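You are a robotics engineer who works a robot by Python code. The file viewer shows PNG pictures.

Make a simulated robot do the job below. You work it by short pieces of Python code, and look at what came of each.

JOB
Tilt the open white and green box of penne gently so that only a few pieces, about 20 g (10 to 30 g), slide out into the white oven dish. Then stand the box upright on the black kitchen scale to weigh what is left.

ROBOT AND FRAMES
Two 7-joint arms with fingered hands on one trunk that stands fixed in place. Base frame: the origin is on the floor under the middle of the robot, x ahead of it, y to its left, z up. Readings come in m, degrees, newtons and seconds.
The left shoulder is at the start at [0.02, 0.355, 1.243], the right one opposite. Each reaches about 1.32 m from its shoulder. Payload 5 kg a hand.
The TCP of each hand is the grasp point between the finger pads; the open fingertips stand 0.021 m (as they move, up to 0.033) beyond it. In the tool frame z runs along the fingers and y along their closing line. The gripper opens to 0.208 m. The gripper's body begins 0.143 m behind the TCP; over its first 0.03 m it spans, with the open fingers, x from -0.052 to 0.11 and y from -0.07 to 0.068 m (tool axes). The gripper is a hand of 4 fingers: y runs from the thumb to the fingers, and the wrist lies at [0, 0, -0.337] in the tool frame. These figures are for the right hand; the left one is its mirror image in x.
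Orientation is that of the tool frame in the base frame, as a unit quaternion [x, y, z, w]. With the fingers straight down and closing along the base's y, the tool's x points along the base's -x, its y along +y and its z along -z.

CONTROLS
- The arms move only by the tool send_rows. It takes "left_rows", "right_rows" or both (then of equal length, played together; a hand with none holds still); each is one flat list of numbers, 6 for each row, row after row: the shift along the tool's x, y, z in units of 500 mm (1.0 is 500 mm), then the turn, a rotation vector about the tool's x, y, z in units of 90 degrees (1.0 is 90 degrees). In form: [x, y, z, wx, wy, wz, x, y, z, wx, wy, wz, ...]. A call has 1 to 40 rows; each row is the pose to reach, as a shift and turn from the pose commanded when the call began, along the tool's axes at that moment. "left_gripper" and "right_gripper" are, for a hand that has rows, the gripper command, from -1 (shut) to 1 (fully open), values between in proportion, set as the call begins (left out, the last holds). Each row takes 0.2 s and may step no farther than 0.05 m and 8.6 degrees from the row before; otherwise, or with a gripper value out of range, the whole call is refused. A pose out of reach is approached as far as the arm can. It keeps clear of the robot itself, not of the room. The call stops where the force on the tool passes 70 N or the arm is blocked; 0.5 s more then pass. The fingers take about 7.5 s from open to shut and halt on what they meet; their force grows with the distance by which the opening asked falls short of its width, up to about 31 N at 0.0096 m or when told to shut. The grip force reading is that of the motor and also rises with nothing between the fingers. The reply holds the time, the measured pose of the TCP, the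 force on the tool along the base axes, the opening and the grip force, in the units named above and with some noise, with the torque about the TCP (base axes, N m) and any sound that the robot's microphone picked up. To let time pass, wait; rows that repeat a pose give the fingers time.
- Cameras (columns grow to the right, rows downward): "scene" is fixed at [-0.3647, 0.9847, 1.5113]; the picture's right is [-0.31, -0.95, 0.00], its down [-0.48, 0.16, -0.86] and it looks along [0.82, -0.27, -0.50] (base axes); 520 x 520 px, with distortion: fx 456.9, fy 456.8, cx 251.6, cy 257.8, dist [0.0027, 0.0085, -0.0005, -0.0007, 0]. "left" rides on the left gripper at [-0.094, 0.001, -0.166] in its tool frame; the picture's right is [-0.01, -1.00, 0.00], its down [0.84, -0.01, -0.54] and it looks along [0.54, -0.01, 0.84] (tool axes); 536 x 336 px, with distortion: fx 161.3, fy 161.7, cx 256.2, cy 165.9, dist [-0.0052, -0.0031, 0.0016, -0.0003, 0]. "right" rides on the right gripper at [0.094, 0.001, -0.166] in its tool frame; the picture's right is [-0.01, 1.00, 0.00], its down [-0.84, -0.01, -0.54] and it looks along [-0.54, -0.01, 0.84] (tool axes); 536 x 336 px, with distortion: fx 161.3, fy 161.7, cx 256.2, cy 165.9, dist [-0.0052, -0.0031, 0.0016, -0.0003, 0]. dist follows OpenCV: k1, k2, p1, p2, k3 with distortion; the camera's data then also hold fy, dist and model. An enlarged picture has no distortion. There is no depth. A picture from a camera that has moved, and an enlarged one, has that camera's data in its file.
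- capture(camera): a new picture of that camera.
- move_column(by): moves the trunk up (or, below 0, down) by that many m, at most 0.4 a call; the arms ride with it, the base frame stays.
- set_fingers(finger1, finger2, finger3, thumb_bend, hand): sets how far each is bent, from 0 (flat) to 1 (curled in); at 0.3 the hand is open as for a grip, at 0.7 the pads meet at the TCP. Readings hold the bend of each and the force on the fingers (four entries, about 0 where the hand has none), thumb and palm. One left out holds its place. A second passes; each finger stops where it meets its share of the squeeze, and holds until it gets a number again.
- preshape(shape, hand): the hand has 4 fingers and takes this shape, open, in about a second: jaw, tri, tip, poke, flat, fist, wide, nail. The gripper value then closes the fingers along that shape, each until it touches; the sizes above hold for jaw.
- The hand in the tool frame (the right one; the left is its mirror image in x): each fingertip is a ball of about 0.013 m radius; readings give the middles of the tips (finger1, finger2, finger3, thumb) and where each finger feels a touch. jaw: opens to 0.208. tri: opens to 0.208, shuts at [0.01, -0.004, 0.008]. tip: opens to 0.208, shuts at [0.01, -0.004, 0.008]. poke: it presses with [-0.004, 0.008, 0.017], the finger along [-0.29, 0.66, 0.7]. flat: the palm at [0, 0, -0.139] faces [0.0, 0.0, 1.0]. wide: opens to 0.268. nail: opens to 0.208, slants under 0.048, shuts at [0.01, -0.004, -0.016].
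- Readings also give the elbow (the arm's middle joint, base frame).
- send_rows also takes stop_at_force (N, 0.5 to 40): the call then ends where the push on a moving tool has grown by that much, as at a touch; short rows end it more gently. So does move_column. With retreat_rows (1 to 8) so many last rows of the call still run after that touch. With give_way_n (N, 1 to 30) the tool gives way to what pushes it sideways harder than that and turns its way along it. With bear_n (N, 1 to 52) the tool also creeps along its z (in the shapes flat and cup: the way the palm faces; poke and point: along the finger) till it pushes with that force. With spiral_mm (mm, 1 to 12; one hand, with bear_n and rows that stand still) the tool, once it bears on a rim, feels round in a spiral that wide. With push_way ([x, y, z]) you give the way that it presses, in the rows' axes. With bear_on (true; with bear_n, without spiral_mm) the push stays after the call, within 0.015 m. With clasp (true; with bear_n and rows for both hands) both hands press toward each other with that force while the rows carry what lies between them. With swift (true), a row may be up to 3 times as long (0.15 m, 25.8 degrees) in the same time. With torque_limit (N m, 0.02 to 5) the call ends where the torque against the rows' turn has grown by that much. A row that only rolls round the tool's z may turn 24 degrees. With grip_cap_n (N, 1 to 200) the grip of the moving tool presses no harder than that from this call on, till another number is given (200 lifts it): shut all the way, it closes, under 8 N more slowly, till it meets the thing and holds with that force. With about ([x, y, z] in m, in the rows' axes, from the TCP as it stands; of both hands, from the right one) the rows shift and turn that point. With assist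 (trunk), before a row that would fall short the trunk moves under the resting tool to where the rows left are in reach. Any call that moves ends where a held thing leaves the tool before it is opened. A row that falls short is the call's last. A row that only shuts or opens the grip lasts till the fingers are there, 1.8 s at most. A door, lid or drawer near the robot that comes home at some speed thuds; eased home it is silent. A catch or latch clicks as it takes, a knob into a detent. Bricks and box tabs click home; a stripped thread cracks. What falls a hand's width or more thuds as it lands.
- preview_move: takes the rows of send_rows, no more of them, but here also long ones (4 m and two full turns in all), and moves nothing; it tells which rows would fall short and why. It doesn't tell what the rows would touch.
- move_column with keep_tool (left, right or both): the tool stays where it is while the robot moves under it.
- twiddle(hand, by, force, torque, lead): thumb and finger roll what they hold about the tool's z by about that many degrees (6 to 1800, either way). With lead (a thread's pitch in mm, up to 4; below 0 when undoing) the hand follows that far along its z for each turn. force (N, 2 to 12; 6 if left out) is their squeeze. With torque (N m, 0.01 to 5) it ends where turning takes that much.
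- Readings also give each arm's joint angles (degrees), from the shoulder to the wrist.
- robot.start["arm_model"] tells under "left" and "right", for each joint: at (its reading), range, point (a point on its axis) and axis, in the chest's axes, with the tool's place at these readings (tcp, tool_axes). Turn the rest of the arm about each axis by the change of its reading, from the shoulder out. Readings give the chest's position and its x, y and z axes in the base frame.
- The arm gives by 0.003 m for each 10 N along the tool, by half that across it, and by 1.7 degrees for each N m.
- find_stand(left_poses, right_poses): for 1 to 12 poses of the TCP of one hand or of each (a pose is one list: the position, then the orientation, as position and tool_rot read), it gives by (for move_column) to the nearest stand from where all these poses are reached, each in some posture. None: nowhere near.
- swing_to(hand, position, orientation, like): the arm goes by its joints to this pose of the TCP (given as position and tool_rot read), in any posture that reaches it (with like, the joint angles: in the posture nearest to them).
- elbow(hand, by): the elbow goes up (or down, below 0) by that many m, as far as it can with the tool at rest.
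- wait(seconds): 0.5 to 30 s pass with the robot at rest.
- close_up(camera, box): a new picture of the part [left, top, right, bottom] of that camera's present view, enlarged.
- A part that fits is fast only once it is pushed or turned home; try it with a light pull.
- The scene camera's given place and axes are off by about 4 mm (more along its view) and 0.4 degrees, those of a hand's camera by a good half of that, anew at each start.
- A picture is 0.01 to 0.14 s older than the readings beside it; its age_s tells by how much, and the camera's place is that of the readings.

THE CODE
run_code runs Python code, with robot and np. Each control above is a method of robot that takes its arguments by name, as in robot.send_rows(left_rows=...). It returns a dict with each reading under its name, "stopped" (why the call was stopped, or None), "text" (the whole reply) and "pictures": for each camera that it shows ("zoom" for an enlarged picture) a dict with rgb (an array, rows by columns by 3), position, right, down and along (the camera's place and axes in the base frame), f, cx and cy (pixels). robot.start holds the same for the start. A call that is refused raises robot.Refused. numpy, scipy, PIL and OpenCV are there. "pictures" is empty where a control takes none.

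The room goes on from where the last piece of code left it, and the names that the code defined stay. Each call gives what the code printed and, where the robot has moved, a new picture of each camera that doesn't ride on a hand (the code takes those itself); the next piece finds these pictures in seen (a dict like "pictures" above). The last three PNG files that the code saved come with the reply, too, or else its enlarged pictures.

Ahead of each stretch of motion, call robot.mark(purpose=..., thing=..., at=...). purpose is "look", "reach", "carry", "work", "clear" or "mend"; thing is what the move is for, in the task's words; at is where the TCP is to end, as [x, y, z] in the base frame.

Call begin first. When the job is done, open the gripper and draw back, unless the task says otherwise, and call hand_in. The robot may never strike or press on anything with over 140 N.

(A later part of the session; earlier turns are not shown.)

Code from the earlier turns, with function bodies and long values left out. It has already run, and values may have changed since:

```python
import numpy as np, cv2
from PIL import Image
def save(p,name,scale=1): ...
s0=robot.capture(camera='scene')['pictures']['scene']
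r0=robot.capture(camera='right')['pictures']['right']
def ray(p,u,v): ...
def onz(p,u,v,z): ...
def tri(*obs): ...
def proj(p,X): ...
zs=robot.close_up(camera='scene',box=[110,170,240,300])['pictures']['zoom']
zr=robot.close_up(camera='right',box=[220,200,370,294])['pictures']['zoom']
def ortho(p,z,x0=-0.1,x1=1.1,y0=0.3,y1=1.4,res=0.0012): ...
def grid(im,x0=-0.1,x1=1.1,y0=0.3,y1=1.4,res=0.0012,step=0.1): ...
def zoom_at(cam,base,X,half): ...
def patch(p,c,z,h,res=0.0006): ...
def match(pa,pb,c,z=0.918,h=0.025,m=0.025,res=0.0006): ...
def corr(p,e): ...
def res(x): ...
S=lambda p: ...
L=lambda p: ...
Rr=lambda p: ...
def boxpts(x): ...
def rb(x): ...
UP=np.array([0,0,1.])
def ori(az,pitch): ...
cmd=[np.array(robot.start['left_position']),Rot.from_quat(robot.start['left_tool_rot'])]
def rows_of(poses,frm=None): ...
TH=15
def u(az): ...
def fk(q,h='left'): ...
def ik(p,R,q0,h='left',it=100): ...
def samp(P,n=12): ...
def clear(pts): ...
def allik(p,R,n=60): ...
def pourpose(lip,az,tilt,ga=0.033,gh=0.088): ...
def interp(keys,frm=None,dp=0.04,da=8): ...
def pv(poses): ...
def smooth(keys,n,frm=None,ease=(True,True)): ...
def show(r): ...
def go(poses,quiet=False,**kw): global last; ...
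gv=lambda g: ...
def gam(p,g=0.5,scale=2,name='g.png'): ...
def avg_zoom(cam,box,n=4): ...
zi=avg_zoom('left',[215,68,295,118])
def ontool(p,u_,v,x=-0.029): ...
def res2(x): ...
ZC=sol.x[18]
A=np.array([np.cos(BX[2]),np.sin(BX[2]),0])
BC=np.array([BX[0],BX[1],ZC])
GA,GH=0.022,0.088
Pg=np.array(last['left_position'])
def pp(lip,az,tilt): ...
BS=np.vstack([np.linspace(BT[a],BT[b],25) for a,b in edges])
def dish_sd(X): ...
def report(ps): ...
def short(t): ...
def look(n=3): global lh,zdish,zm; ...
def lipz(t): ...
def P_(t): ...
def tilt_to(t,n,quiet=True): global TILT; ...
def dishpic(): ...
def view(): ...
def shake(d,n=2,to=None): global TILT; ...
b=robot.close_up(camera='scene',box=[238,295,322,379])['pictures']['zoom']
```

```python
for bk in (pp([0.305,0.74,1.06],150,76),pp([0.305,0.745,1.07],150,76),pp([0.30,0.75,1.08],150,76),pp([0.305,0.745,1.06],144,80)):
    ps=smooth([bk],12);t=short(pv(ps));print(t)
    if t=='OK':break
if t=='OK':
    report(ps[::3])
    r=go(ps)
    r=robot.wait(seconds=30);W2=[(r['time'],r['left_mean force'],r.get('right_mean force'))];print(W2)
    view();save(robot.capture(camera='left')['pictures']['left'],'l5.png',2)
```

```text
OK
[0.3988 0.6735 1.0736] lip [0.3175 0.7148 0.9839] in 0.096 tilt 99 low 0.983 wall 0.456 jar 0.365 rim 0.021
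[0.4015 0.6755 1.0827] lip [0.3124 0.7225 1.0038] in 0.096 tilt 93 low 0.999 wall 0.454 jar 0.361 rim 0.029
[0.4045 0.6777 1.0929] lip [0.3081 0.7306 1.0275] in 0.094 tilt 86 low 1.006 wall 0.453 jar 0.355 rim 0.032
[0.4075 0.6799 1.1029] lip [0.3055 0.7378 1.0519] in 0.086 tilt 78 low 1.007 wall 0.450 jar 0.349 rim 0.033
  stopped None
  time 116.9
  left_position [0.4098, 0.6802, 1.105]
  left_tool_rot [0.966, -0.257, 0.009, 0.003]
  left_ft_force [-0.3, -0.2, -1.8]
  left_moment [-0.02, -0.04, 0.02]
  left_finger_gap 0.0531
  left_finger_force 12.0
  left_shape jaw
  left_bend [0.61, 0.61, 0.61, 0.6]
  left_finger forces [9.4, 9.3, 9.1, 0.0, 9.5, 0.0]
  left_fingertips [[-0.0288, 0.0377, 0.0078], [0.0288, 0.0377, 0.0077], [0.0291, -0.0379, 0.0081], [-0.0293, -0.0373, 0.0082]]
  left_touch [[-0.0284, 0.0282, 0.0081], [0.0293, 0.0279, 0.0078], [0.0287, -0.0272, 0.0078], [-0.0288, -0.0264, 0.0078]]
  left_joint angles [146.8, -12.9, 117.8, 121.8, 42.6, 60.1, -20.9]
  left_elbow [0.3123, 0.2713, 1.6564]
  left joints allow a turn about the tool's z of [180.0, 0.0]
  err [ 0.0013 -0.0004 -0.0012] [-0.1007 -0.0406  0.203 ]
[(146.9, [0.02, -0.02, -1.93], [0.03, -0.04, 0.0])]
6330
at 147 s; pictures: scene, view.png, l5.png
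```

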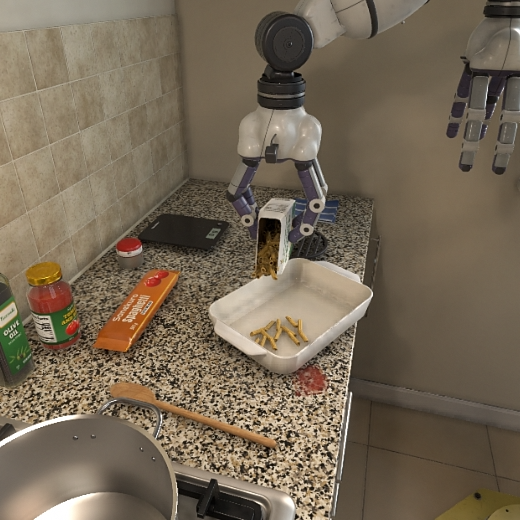

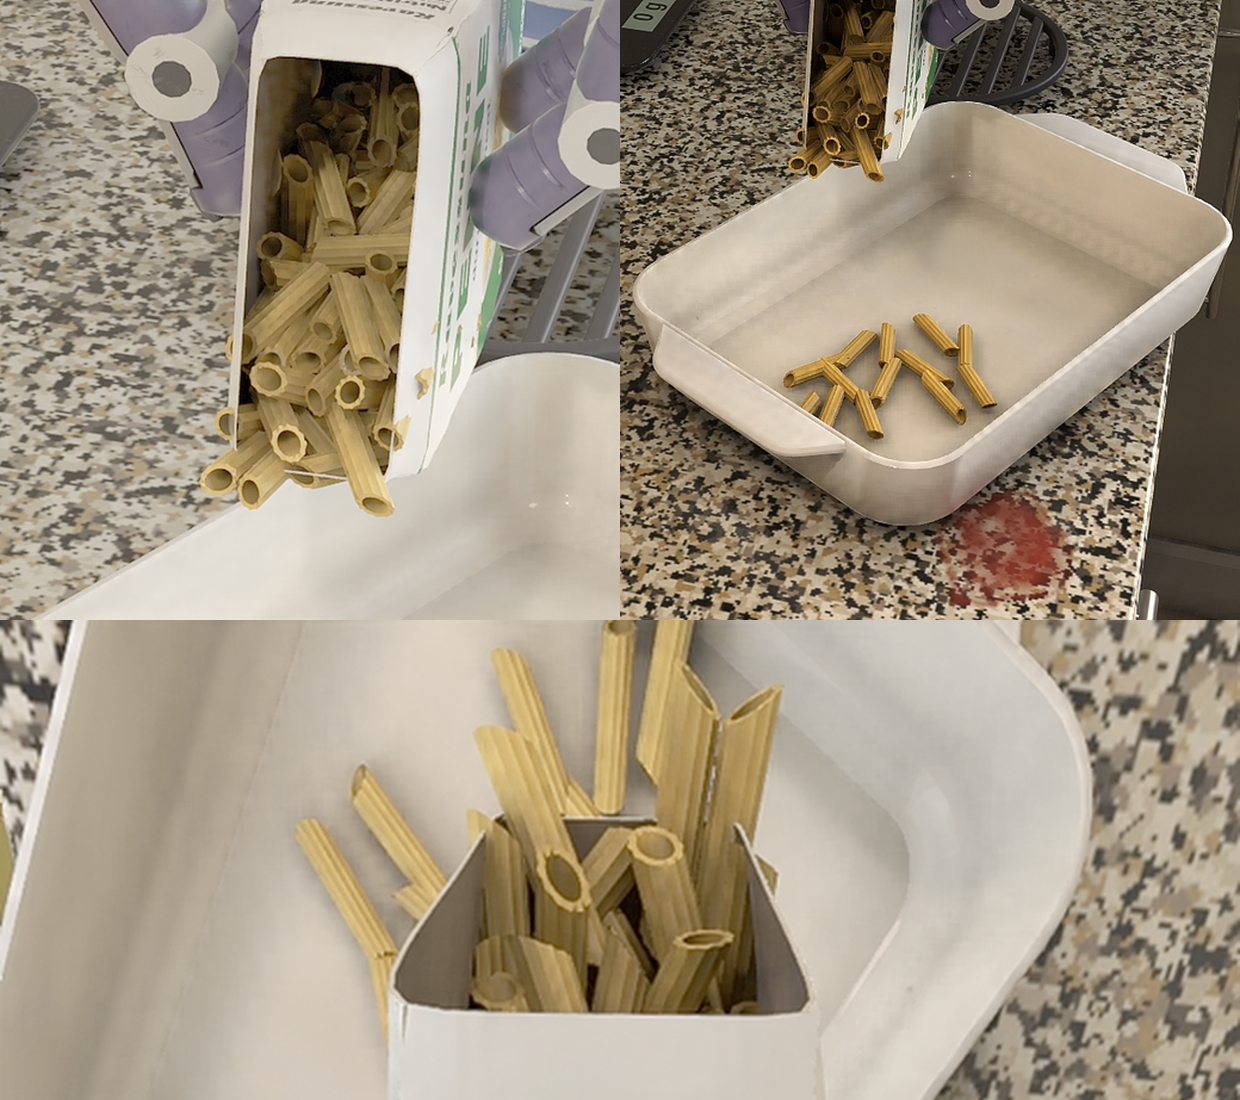

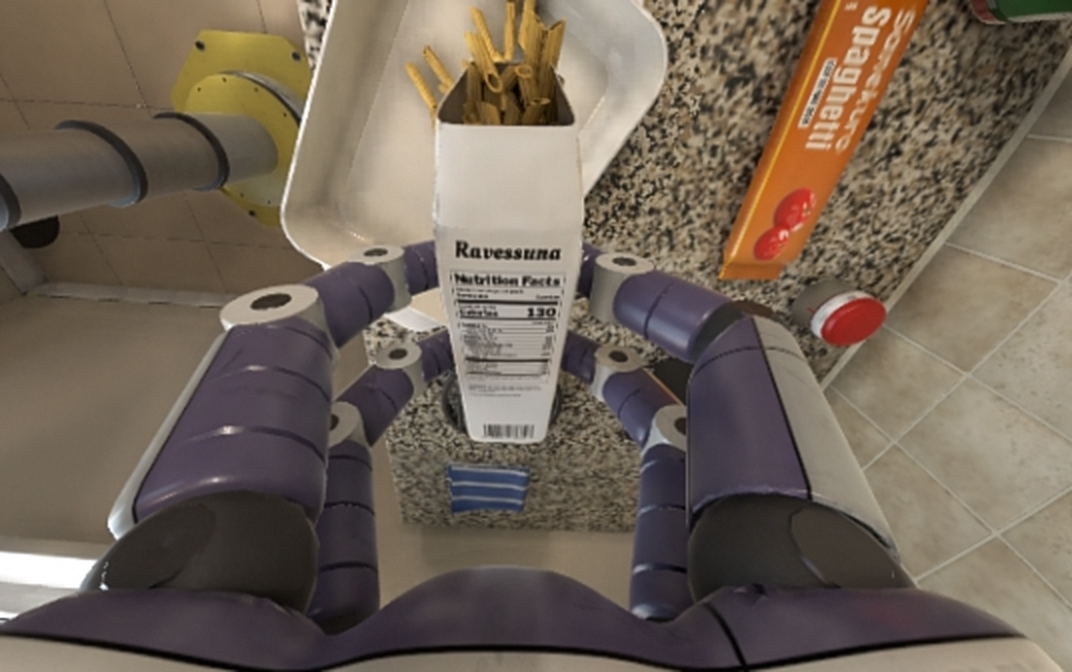

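```python
cs=np.array([onz(Rr(zr),a/2,b/2,0.9305) for a,b in [(121,231),(374,231),(358,410),(134,410)]]);print(cs,cs.mean(0))
TM=tri((S(zs),78,295),(Rr(zr),494/2,435/2))[0]
SC=cs.mean(0)+0.012*u(56.5)
for AZS in (28,22,15):
  for mid in (([0.40,0.89,1.145],95,50),([0.42,0.90,1.14],90,50)):
    PL=SC+UP*(Pg[2]-ZC)-GA*u(AZS)
    keys=[pp(*mid),(np.array([0.60,0.865,1.115]),ori(48,TH+22)),(PL+UP*0.055-0.02*u(AZS),ori(AZS,TH+1)),(PL+UP*0.014,ori(AZS,TH))]
    ps=smooth(keys,38);t=short(pv(ps+[(PL-UP*0.005,ori(AZS,TH)),(PL+UP*0.08-0.12*u(AZS),ori(AZS,TH+25))]));print(AZS,mid,t)
    if t=='OK':break
  if t=='OK':break
report(ps[1::2])
print('timer',min(np.linalg.norm(p+R.apply(BS)-TM,axis=1).min() for p,R in ps))
```

```text
[[0.7916 0.6712 0.9305]
 [0.6509 0.7626 0.9305]
 [0.7719 0.9465 0.9305]
 [0.9162 0.853  0.9305]] [0.7826 0.8083 0.9305]
28 ([0.4, 0.89, 1.145], 95, 50) OK
[0.4085 0.6824 1.1076] lip [0.3063 0.7451 1.063 ] in 0.080 tilt 75 low 1.008 wall 0.451 jar 0.342 rim 0.034
[0.4085 0.6876 1.1115] lip [0.3105 0.7596 1.0717] in 0.069 tilt 73 low 1.010 wall 0.445 jar 0.328 rim 0.036
[0.4086 0.6962 1.117 ] lip [0.3189 0.7814 1.0846] in 0.054 tilt 70 low 1.012 wall 0.426 jar 0.308 rim 0.038
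[0.4089 0.7075 1.1228] lip [0.3317 0.8069 1.0996] in 0.037 tilt 65 low 1.014 wall 0.399 jar 0.294 rim 0.040
[0.4093 0.7206 1.1278] lip [0.3481 0.8322 1.1143] in 0.014 tilt 61 low 1.016 wall 0.370 jar 0.290 rim 0.042
[0.4099 0.7346 1.1314] lip [0.3658 0.8547 1.127 ] in -0.013 tilt 57 low 1.017 wall 0.343 jar 0.286 rim 0.043
[0.4106 0.7492 1.1336] lip [0.384  0.8743 1.1375] in -0.038 tilt 53 low 1.017 wall 0.319 jar 0.279 rim 0.043
[0.4116 0.7645 1.1342] lip [0.4018 0.8916 1.1457] in -0.062 tilt 50 low 1.017 wall 0.296 jar 0.268 rim 0.043
[0.4241 0.7843 1.1333] lip [0.4321 0.9105 1.1531] in -0.097 tilt 46 low 1.015 wall 0.266 jar 0.245 rim 0.041
[0.4521 0.8082 1.131 ] lip [0.4789 0.9298 1.1607] in -0.148 tilt 41 low 1.012 wall 0.227 jar 0.219 rim 0.074
[0.4909 0.8322 1.1275] lip [0.5353 0.945  1.1682] in -0.205 tilt 36 low 1.010 wall 0.186 jar 0.200 rim 9.000
[0.5353 0.852  1.123 ] lip [0.5942 0.9528 1.1753] in -0.261 tilt 31 low 1.007 wall 0.150 jar 0.205 rim 9.000
[0.5804 0.8636 1.1177] lip [0.6493 0.9503 1.1817] in -0.308 tilt 25 low 1.005 wall 0.121 jar 0.229 rim 9.000
[0.6258 0.8594 1.1112] lip [0.6995 0.9306 1.1877] in -0.343 tilt 18 low 1.004 wall 0.107 jar 0.272 rim 9.000
[0.6825 0.8309 1.1005] lip [0.7558 0.8835 1.1914] in -0.371 tilt 10 low 1.001 wall 0.110 jar 0.330 rim 9.000
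[0.7309 0.8048 1.0853] lip [0.7998 0.8439 1.1858] in -0.391 tilt 3 low 0.994 wall 0.112 jar 0.376 rim 9.000
[0.7566 0.7991 1.0671] lip [0.8227 0.8346 1.1708] in -0.407 tilt 1 low 0.979 wall 0.106 jar 0.397 rim 9.000
[0.767  0.805  1.0415] lip [0.8321 0.84   1.146 ] in -0.418 tilt 0 low 0.954 wall 0.096 jar 0.400 rim 9.000
[0.7698 0.808  1.0316] lip [0.8348 0.8429 1.1362] in -0.422 tilt 0 low 0.945 wall 0.092 jar 0.400 rim 9.000
timer 0.07329649506452292
at 147 s; pictures: scene
```

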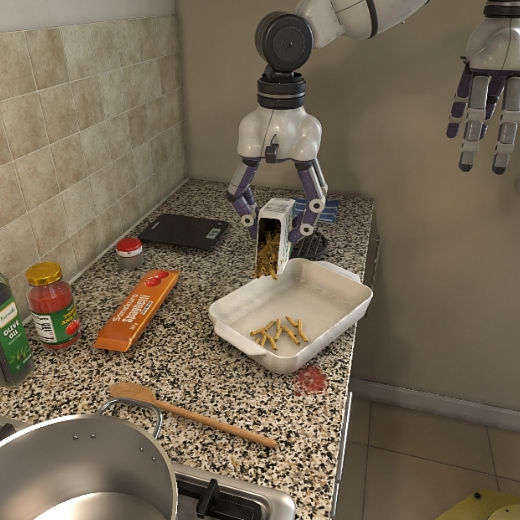

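```python
robot.mark(purpose='carry',thing='box of penne',at=[float(v) for v in PL])
r=go(ps)
save(robot.capture(camera='left')['pictures']['left'],'l6.png',2)
b=robot.close_up(camera='scene',box=[115,135,265,285])['pictures']['zoom'];gam(b,0.8,1.8,'b.png')
```

```text
stopped None
  time 154.8
  left_position [0.7705, 0.808, 1.0305]
  left_tool_rot [-0.192, 0.771, 0.146, 0.589]
  left_ft_force [0.6, 0.3, -2.0]
  left_moment [-0.05, 0.04, 0.03]
  left_finger_gap 0.0531
  left_finger_force 12.0
  left_shape jaw
  left_bend [0.61, 0.61, 0.61, 0.6]
  left_finger forces [9.5, 9.4, 9.2, 0.1, 9.5, 0.0]
  left_fingertips [[-0.0288, 0.0377, 0.0078], [0.0288, 0.0377, 0.0077], [0.0291, -0.0379, 0.0081], [-0.0293, -0.0373, 0.0082]]
  left_touch [[-0.0287, 0.0278, 0.0073], [0.0285, 0.028, 0.0077], [0.0289, -0.0268, 0.0074], [-0.0287, -0.027, 0.0081]]
  left_joint angles [122.5, -1.2, 139.1, 118.5, -6.0, -63.4, -53.4]
  left_elbow [0.4626, 0.3706, 1.4924]
  left joints allow a turn about the tool's z of [0.0, -240.0]
  err [ 0.0007 -0.     -0.0011] [-0.1745  0.201  -0.0783]
at 156 s; pictures: scene, l6.png, b.png
```

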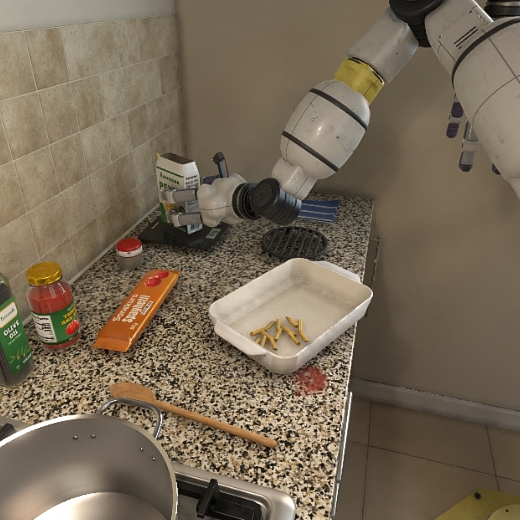

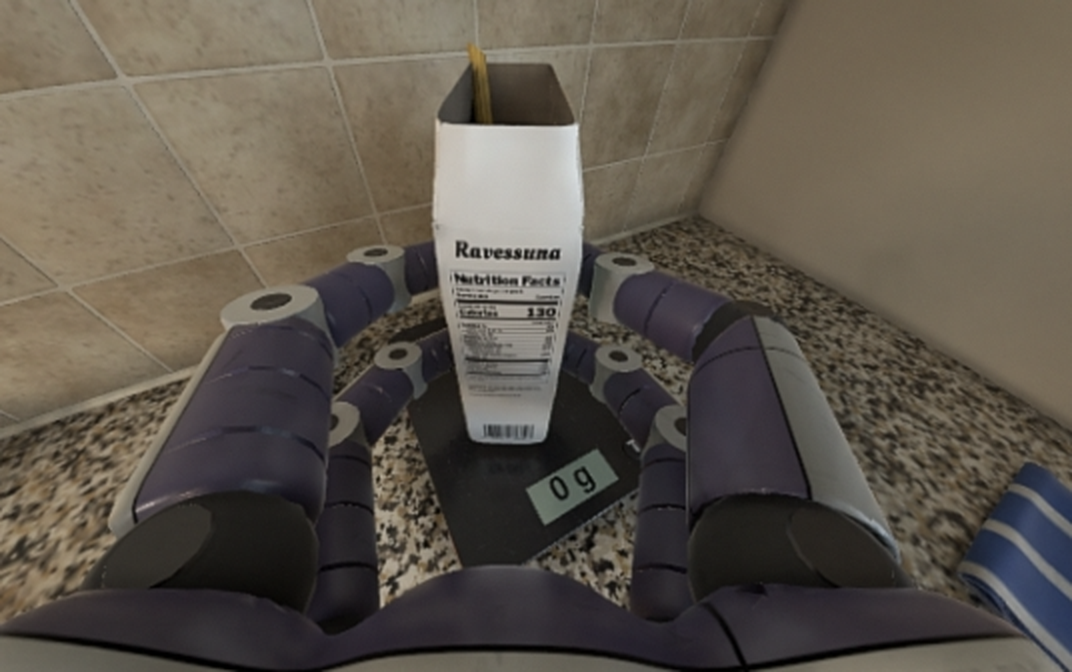

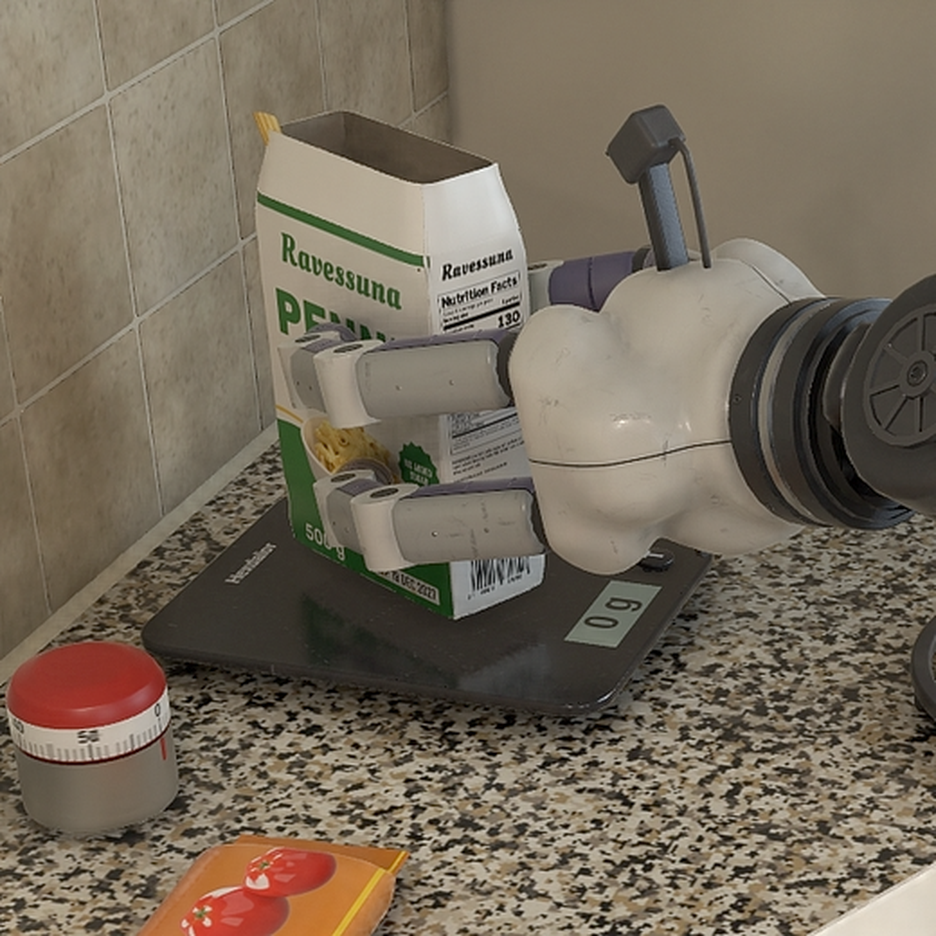

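```python
p0=cmd[0].copy();R0=cmd[1]
dz=[0.003,0.006,0.009,0.011,0.012,0.013,0.014,0.015,0.016,0.017,0.018]
r=go([(p0-UP*d,R0) for d in dz],stop_at_force=2.5)
save(robot.capture(camera='left')['pictures']['left'],'l7.png',2)
b=robot.close_up(camera='scene',box=[115,135,265,285])['pictures']['zoom'];gam(b,0.8,1.8,'b.png')
```

```text
stopped stopped in row 9 (left hand): the force on the tool changed by as much as was asked; the commanded pose now lies on the row's line, as far along as the tool got
  time 161.5
  left_position [0.771, 0.8079, 1.0185]
  left_tool_rot [-0.192, 0.77, 0.148, 0.59]
  left_ft_force [-0.1, 0.4, -1.5]
  left_moment [-0.01, 0.0, -0.02]
  left_finger_gap 0.0531
  left_finger_force 12.2
  left_shape jaw
  left_bend [0.61, 0.61, 0.61, 0.6]
  left_finger forces [9.3, 9.4, 9.2, 0.0, 9.5, 0.0]
  left_fingertips [[-0.0288, 0.0377, 0.0078], [0.0288, 0.0377, 0.0077], [0.0291, -0.0379, 0.0081], [-0.0293, -0.0373, 0.0082]]
  left_touch [[-0.0298, 0.0281, 0.0082], [0.0292, 0.0279, 0.0081], [0.0299, -0.0266, 0.0079], [-0.0286, -0.0265, 0.008]]
  left_joint angles [122.1, 0.3, 140.7, 118.1, -5.1, -64.1, -55.6]
  left_elbow [0.4686, 0.3785, 1.4904]
  left joints allow a turn about the tool's z of [0.0, -230.0]
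  stopped in row 9 (left hand) the force on the tool changed by as much as was asked; the commanded pose now lies on the row's line, as far along as the tool got
  err [ 0.0012 -0.0001  0.0049] [0.0409 0.0891 0.0622]
at 162 s; pictures: scene, l7.png, b.png
```

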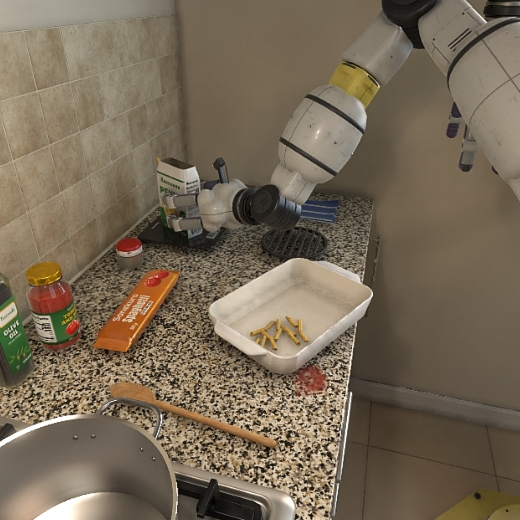

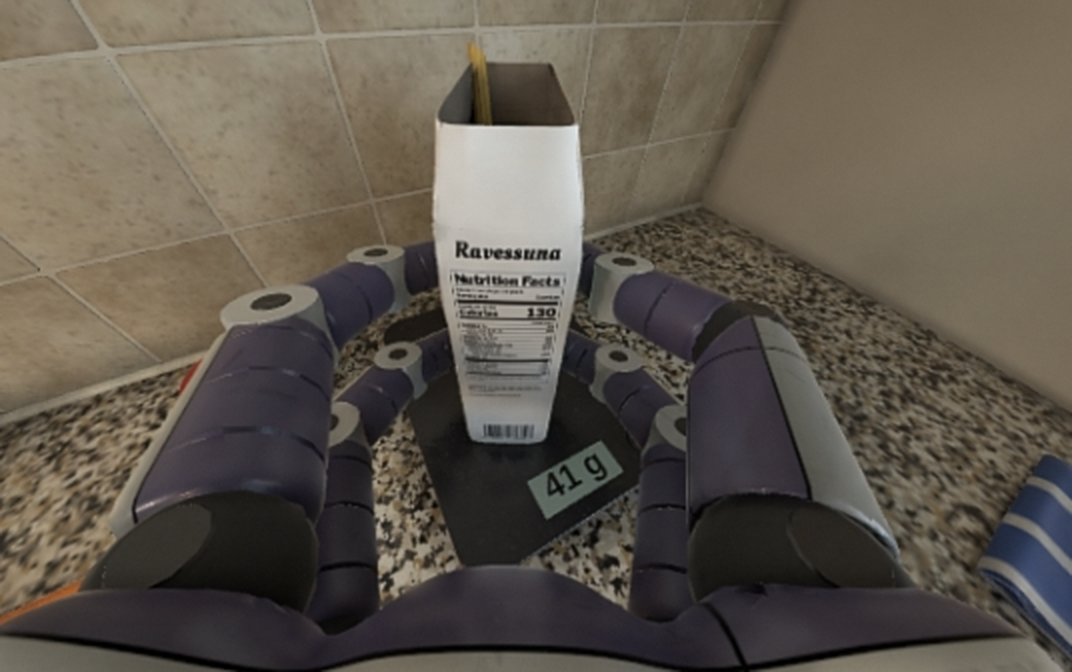

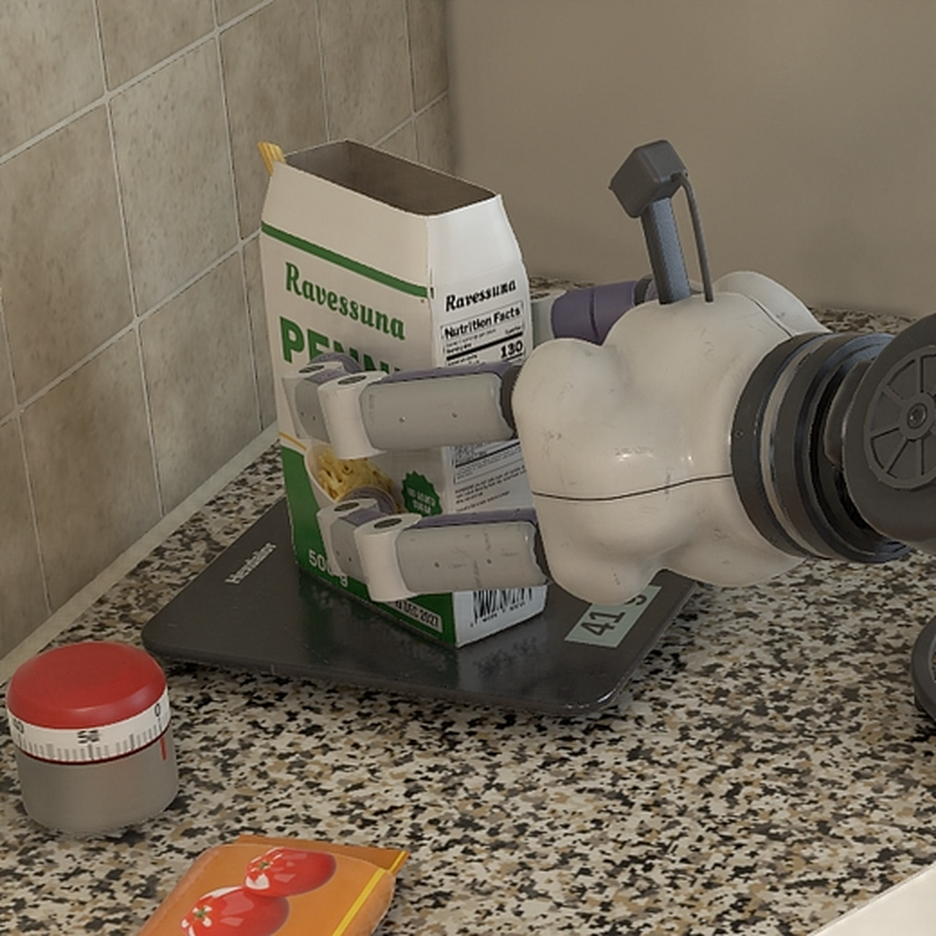

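```python
END=PL+UP*0.11-0.17*u(AZS)
robot.mark(purpose='clear',thing='box of penne',at=[float(v) for v in END])
r=go([(cmd[0]-UP*0.0003,cmd[1])],left_gripper=gv(0.085))
if r['left_finger_gap']<0.07: r=go([(cmd[0],cmd[1])])
save(robot.capture(camera='left')['pictures']['left'],'l8.png',2)
ps=smooth([(PL+UP*0.03-0.07*u(AZS),ori(AZS,TH+8)),(END,ori(AZS,TH+35))],16);print(short(pv(ps)))
```

```text
stopped None
  time 162.8
  left_position [0.7708, 0.8086, 1.0169]
  left_tool_rot [-0.193, 0.77, 0.148, 0.589]
  left_ft_force [-0.7, 0.5, -0.6]
  left_moment [-0.03, -0.03, -0.03]
  left_finger_gap 0.0855
  left_finger_force 0.0
  left_shape jaw
  left_bend [0.54, 0.54, 0.54, 0.53]
  left_finger forces [0.1, 0.0, 0.0, 0.0, 0.0, 0.0]
  left_fingertips [[-0.0287, 0.0552, 0.0079], [0.0289, 0.0545, 0.0082], [0.0291, -0.0544, 0.0078], [-0.0288, -0.0548, 0.0076]]
  left_joint angles [122.0, 0.4, 140.7, 118.0, -5.0, -64.3, -55.6]
  left_elbow [0.4675, 0.3813, 1.4904]
  left joints allow a turn about the tool's z of [0.0, -230.0]
  err [-0.0002  0.0007 -0.0013] [-0.0897  0.0713  0.1053]
OK
at 163 s; pictures: scene, l8.png
```

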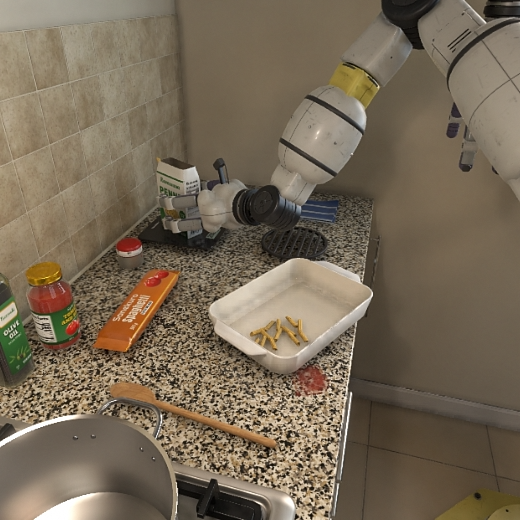

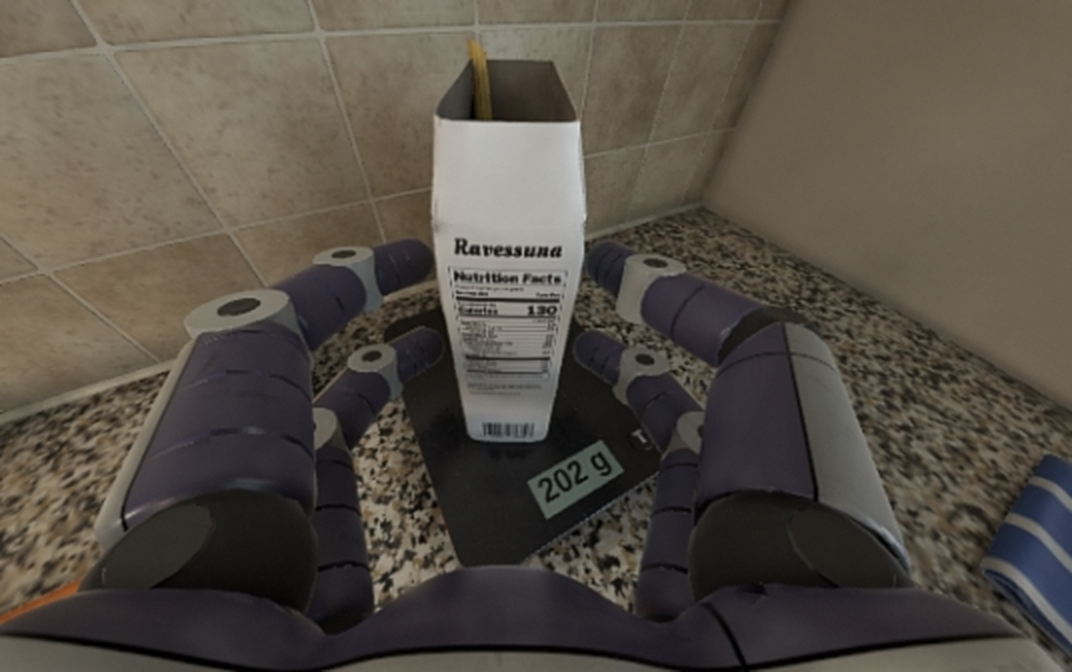

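```python
r=robot.wait(seconds=2);print(r['time'],r['left_mean force'])
save(robot.close_up(camera='left',box=[200,180,360,280])['pictures']['zoom'],'l9.png',1.5)
```

```text
164.8 [0.12, 0.02, -0.21]
at 165 s; pictures: scene, l9.png
```

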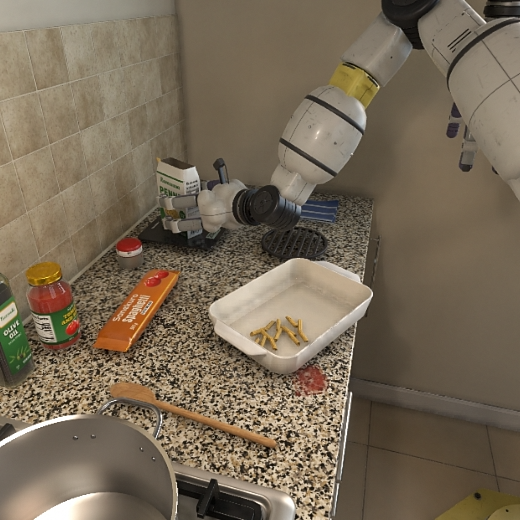

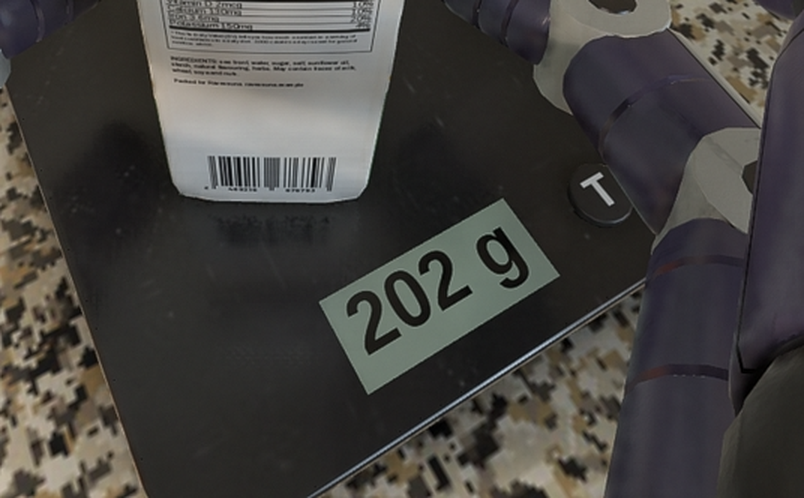

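```python
for uu in [(690,260),(570,280),(475,200)]:
    o,d=ray(L(zi),uu[0]/2,uu[1]/2);X=o+d*((BC+0.052*A-o)@A)/(d@A);print('fill height',X[2]-ZC)
b=robot.close_up(camera='scene',box=[246,303,312,369])['pictures']['zoom']
o=ortho(S(b),0.922,0.22,0.36,0.63,0.78,0.00015);Image.fromarray(grid(o,0.22,0.36,0.63,0.78,0.00015,0.02)).save('piece.png')
s1=robot.capture(camera='scene')['pictures']['scene'];r1=robot.capture(camera='right')['pictures']['right']
def df(a,b):
    a=cv2.GaussianBlur(a['rgb'].astype('f4'),(0,0),0.8);b=cv2.GaussianBlur(b['rgb'].astype('f4'),(0,0),0.8)
    b*=np.median(a/(b+1e-3));return np.clip(np.abs(a-b)*4,0,255).astype('u1')
Image.fromarray(df(s0,s1)).resize((1040,1040)).save('d1.png');Image.fromarray(df(r0,r1)).resize((1072,672)).save('d2.png')
```

```text
fill height 0.10847251111398126
fill height 0.10469804455767551
fill height 0.11787092263180199
at 165 s; pictures: piece.png, d1.png, d2.png
```

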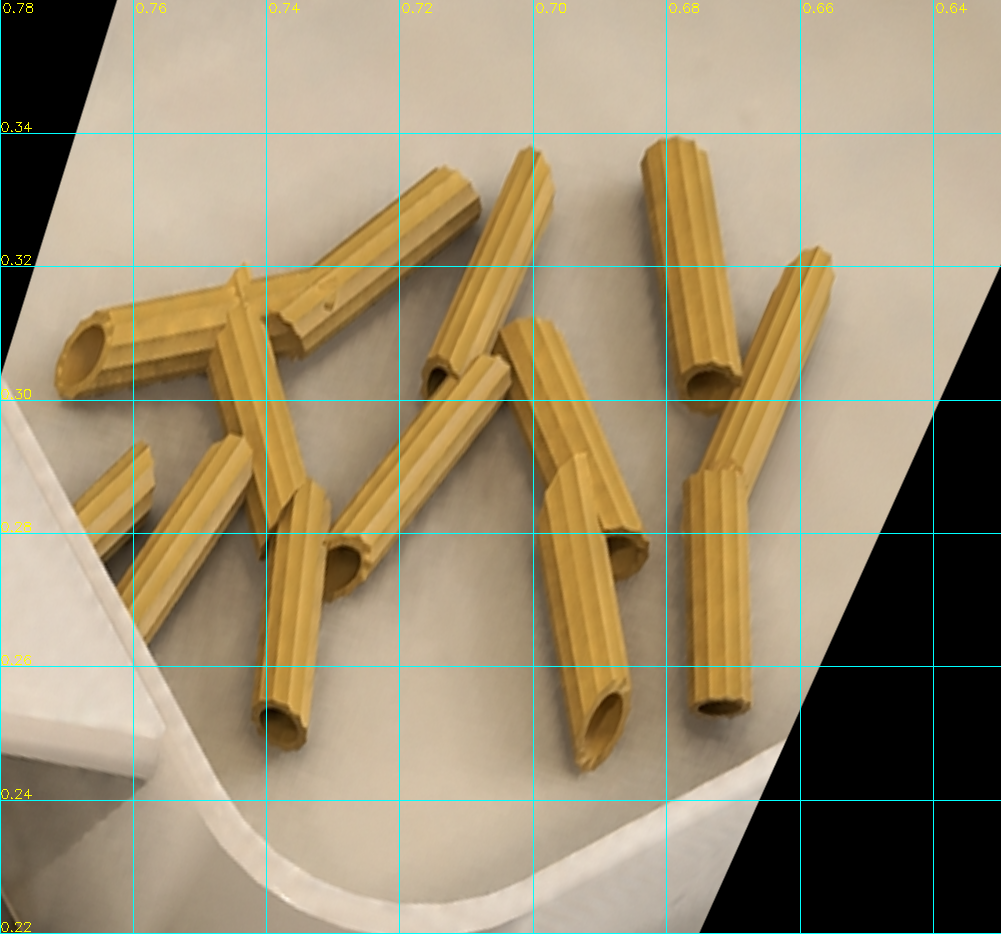

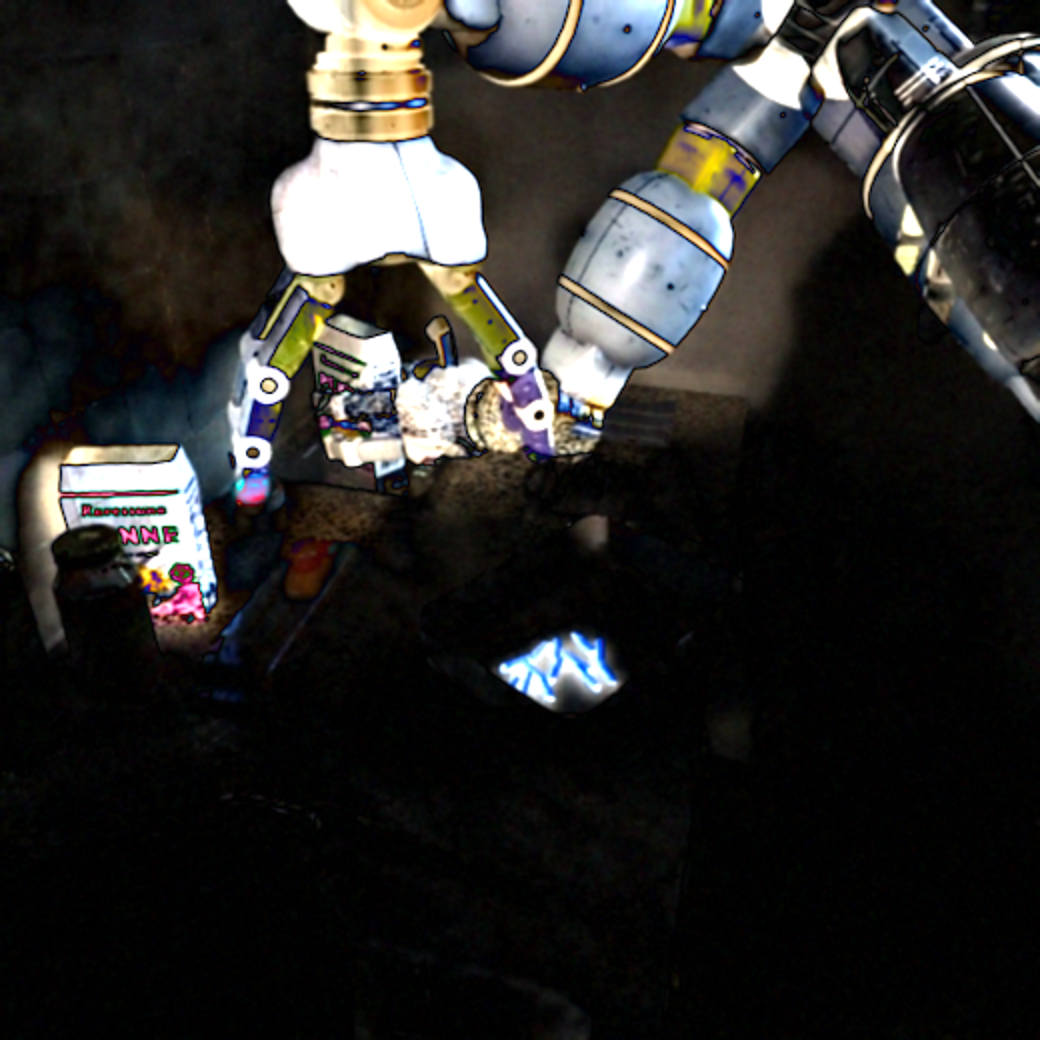

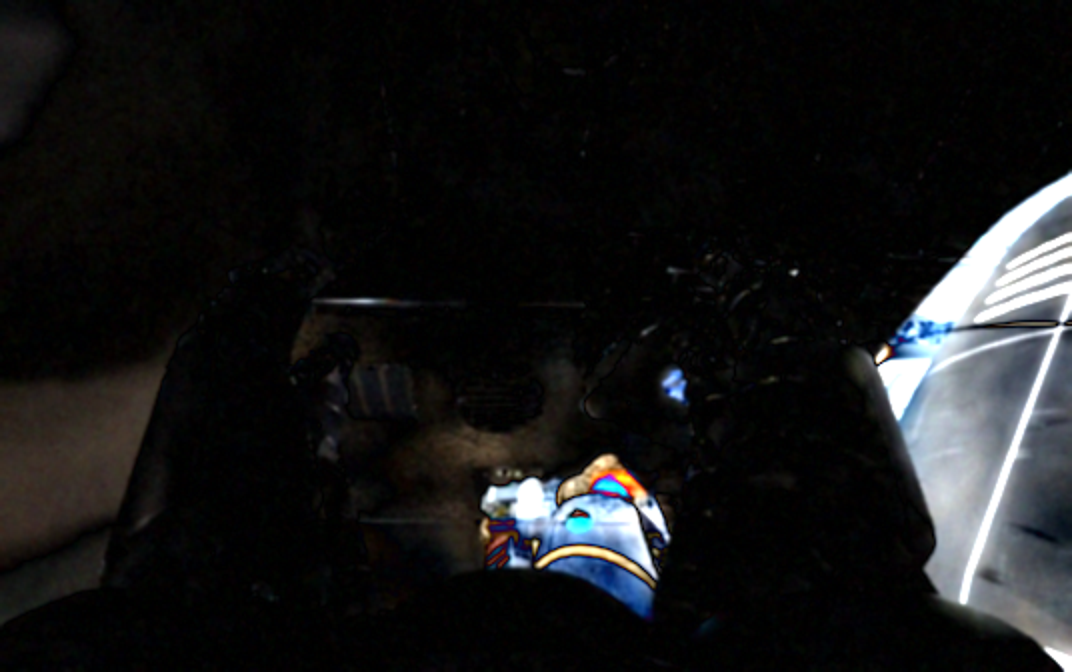

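```python
ps=smooth([(PL+UP*0.03-0.07*u(AZS),ori(AZS,TH+8)),(END,ori(AZS,TH+35))],18);t=short(pv(ps));print(t)
if t=='OK':
    r=go(ps,left_gripper=1)
    save(robot.capture(camera='left')['pictures']['left'],'l10.png',2)
    b=robot.close_up(camera='scene',box=[115,135,265,285])['pictures']['zoom'];gam(b,0.8,1.8,'b.png')
    p,a=dishpic();save(p,'dishp.png',1.5)
```

```text
OK
  stopped None
  time 169.4
  left_position [0.6192, 0.7294, 1.1263]
  left_tool_rot [-0.225, 0.911, 0.082, 0.335]
  left_ft_force [-0.2, 0.0, -0.1]
  left_moment [-0.01, 0.0, -0.01]
  left_finger_gap 0.2073
  left_finger_force 0.1
  left_shape jaw
  left_bend [0.3, 0.3, 0.3, 0.3]
  left_finger forces [0.1, 0.0, 0.1, 0.0, 0.1, 0.1]
  left_fingertips [[-0.0286, 0.1154, 0.0087], [0.0288, 0.1172, 0.0081], [0.0294, -0.1174, 0.0087], [-0.0291, -0.1171, 0.009]]
  left_joint angles [157.8, -4.8, 137.7, 126.6, -81.3, -21.2, -5.7]
  left_elbow [0.2383, 0.3384, 1.7054]
  left joints allow a turn about the tool's z of [100.0, -200.0]
  err [-0.0005  0.0012 -0.0013] [ 0.1003 -0.355  -0.2814]
at 169 s; pictures: scene, l10.png, b.png, dishp.png
```

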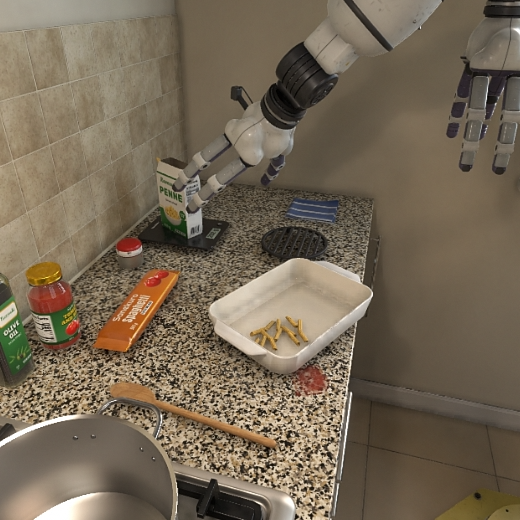

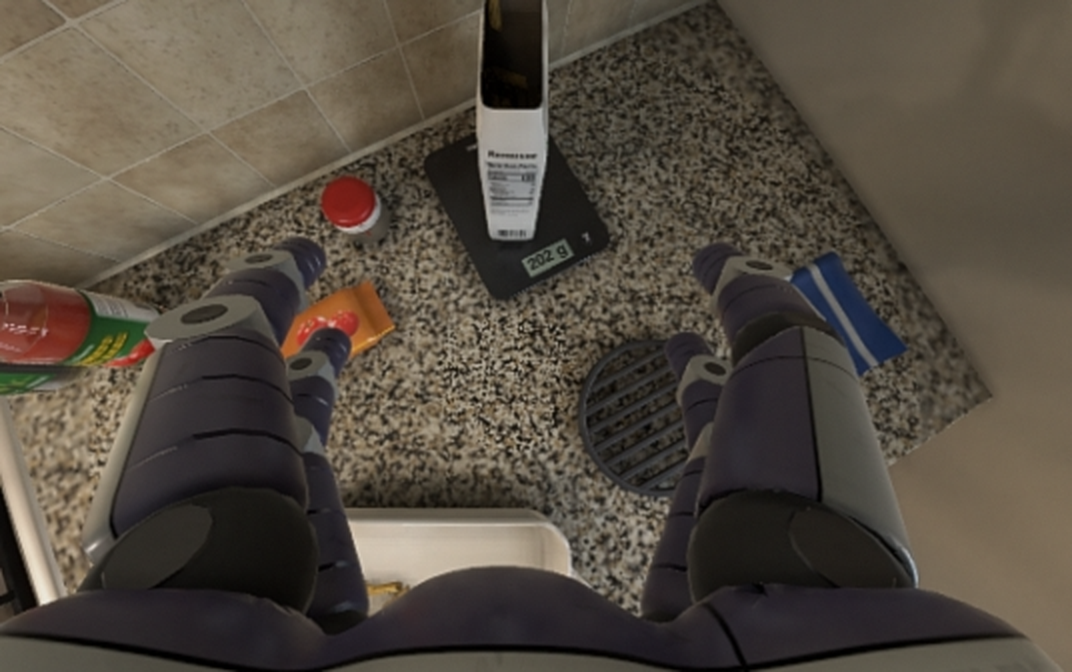

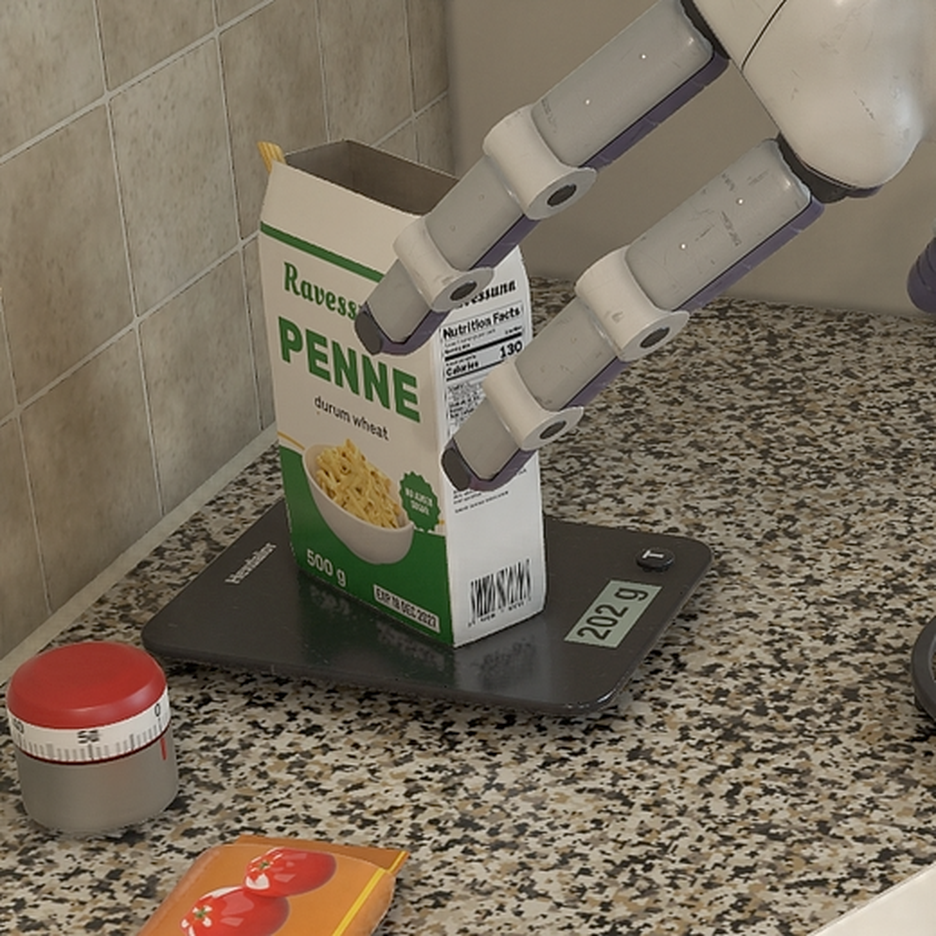

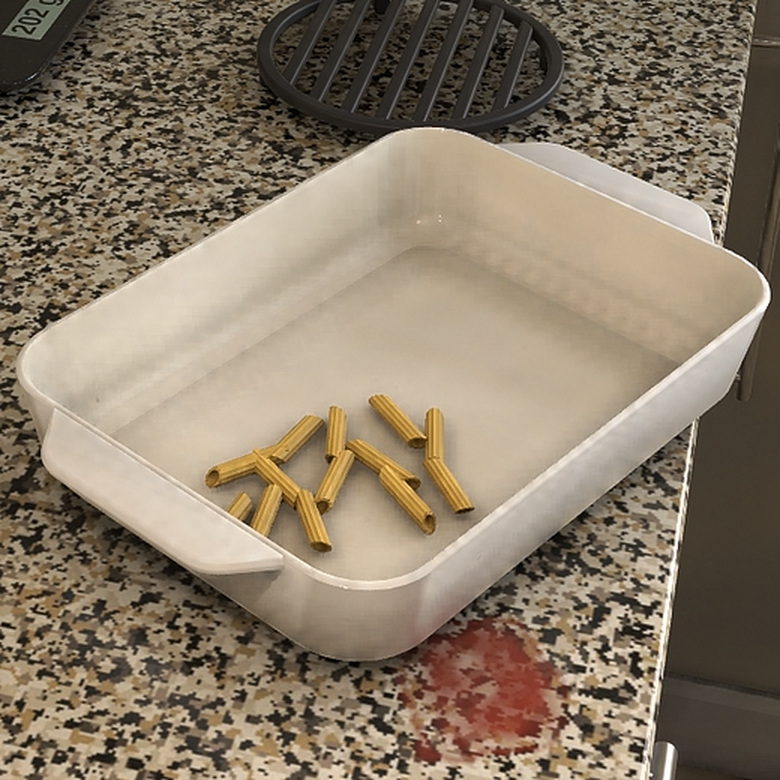

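```python
z=avg_zoom('left',[205,0,305,62],3);gam(z,0.4,1.8,'m.png')
z=robot.close_up(camera='left',box=[130,50,400,260])['pictures']['zoom'];save(z,'cnt.png',2)
z=robot.close_up(camera='scene',box=[70,220,290,440])['pictures']['zoom'];save(z,'cnt2.png',2)
```

```text
at 169 s; pictures: m.png, cnt.png, cnt2.png
```

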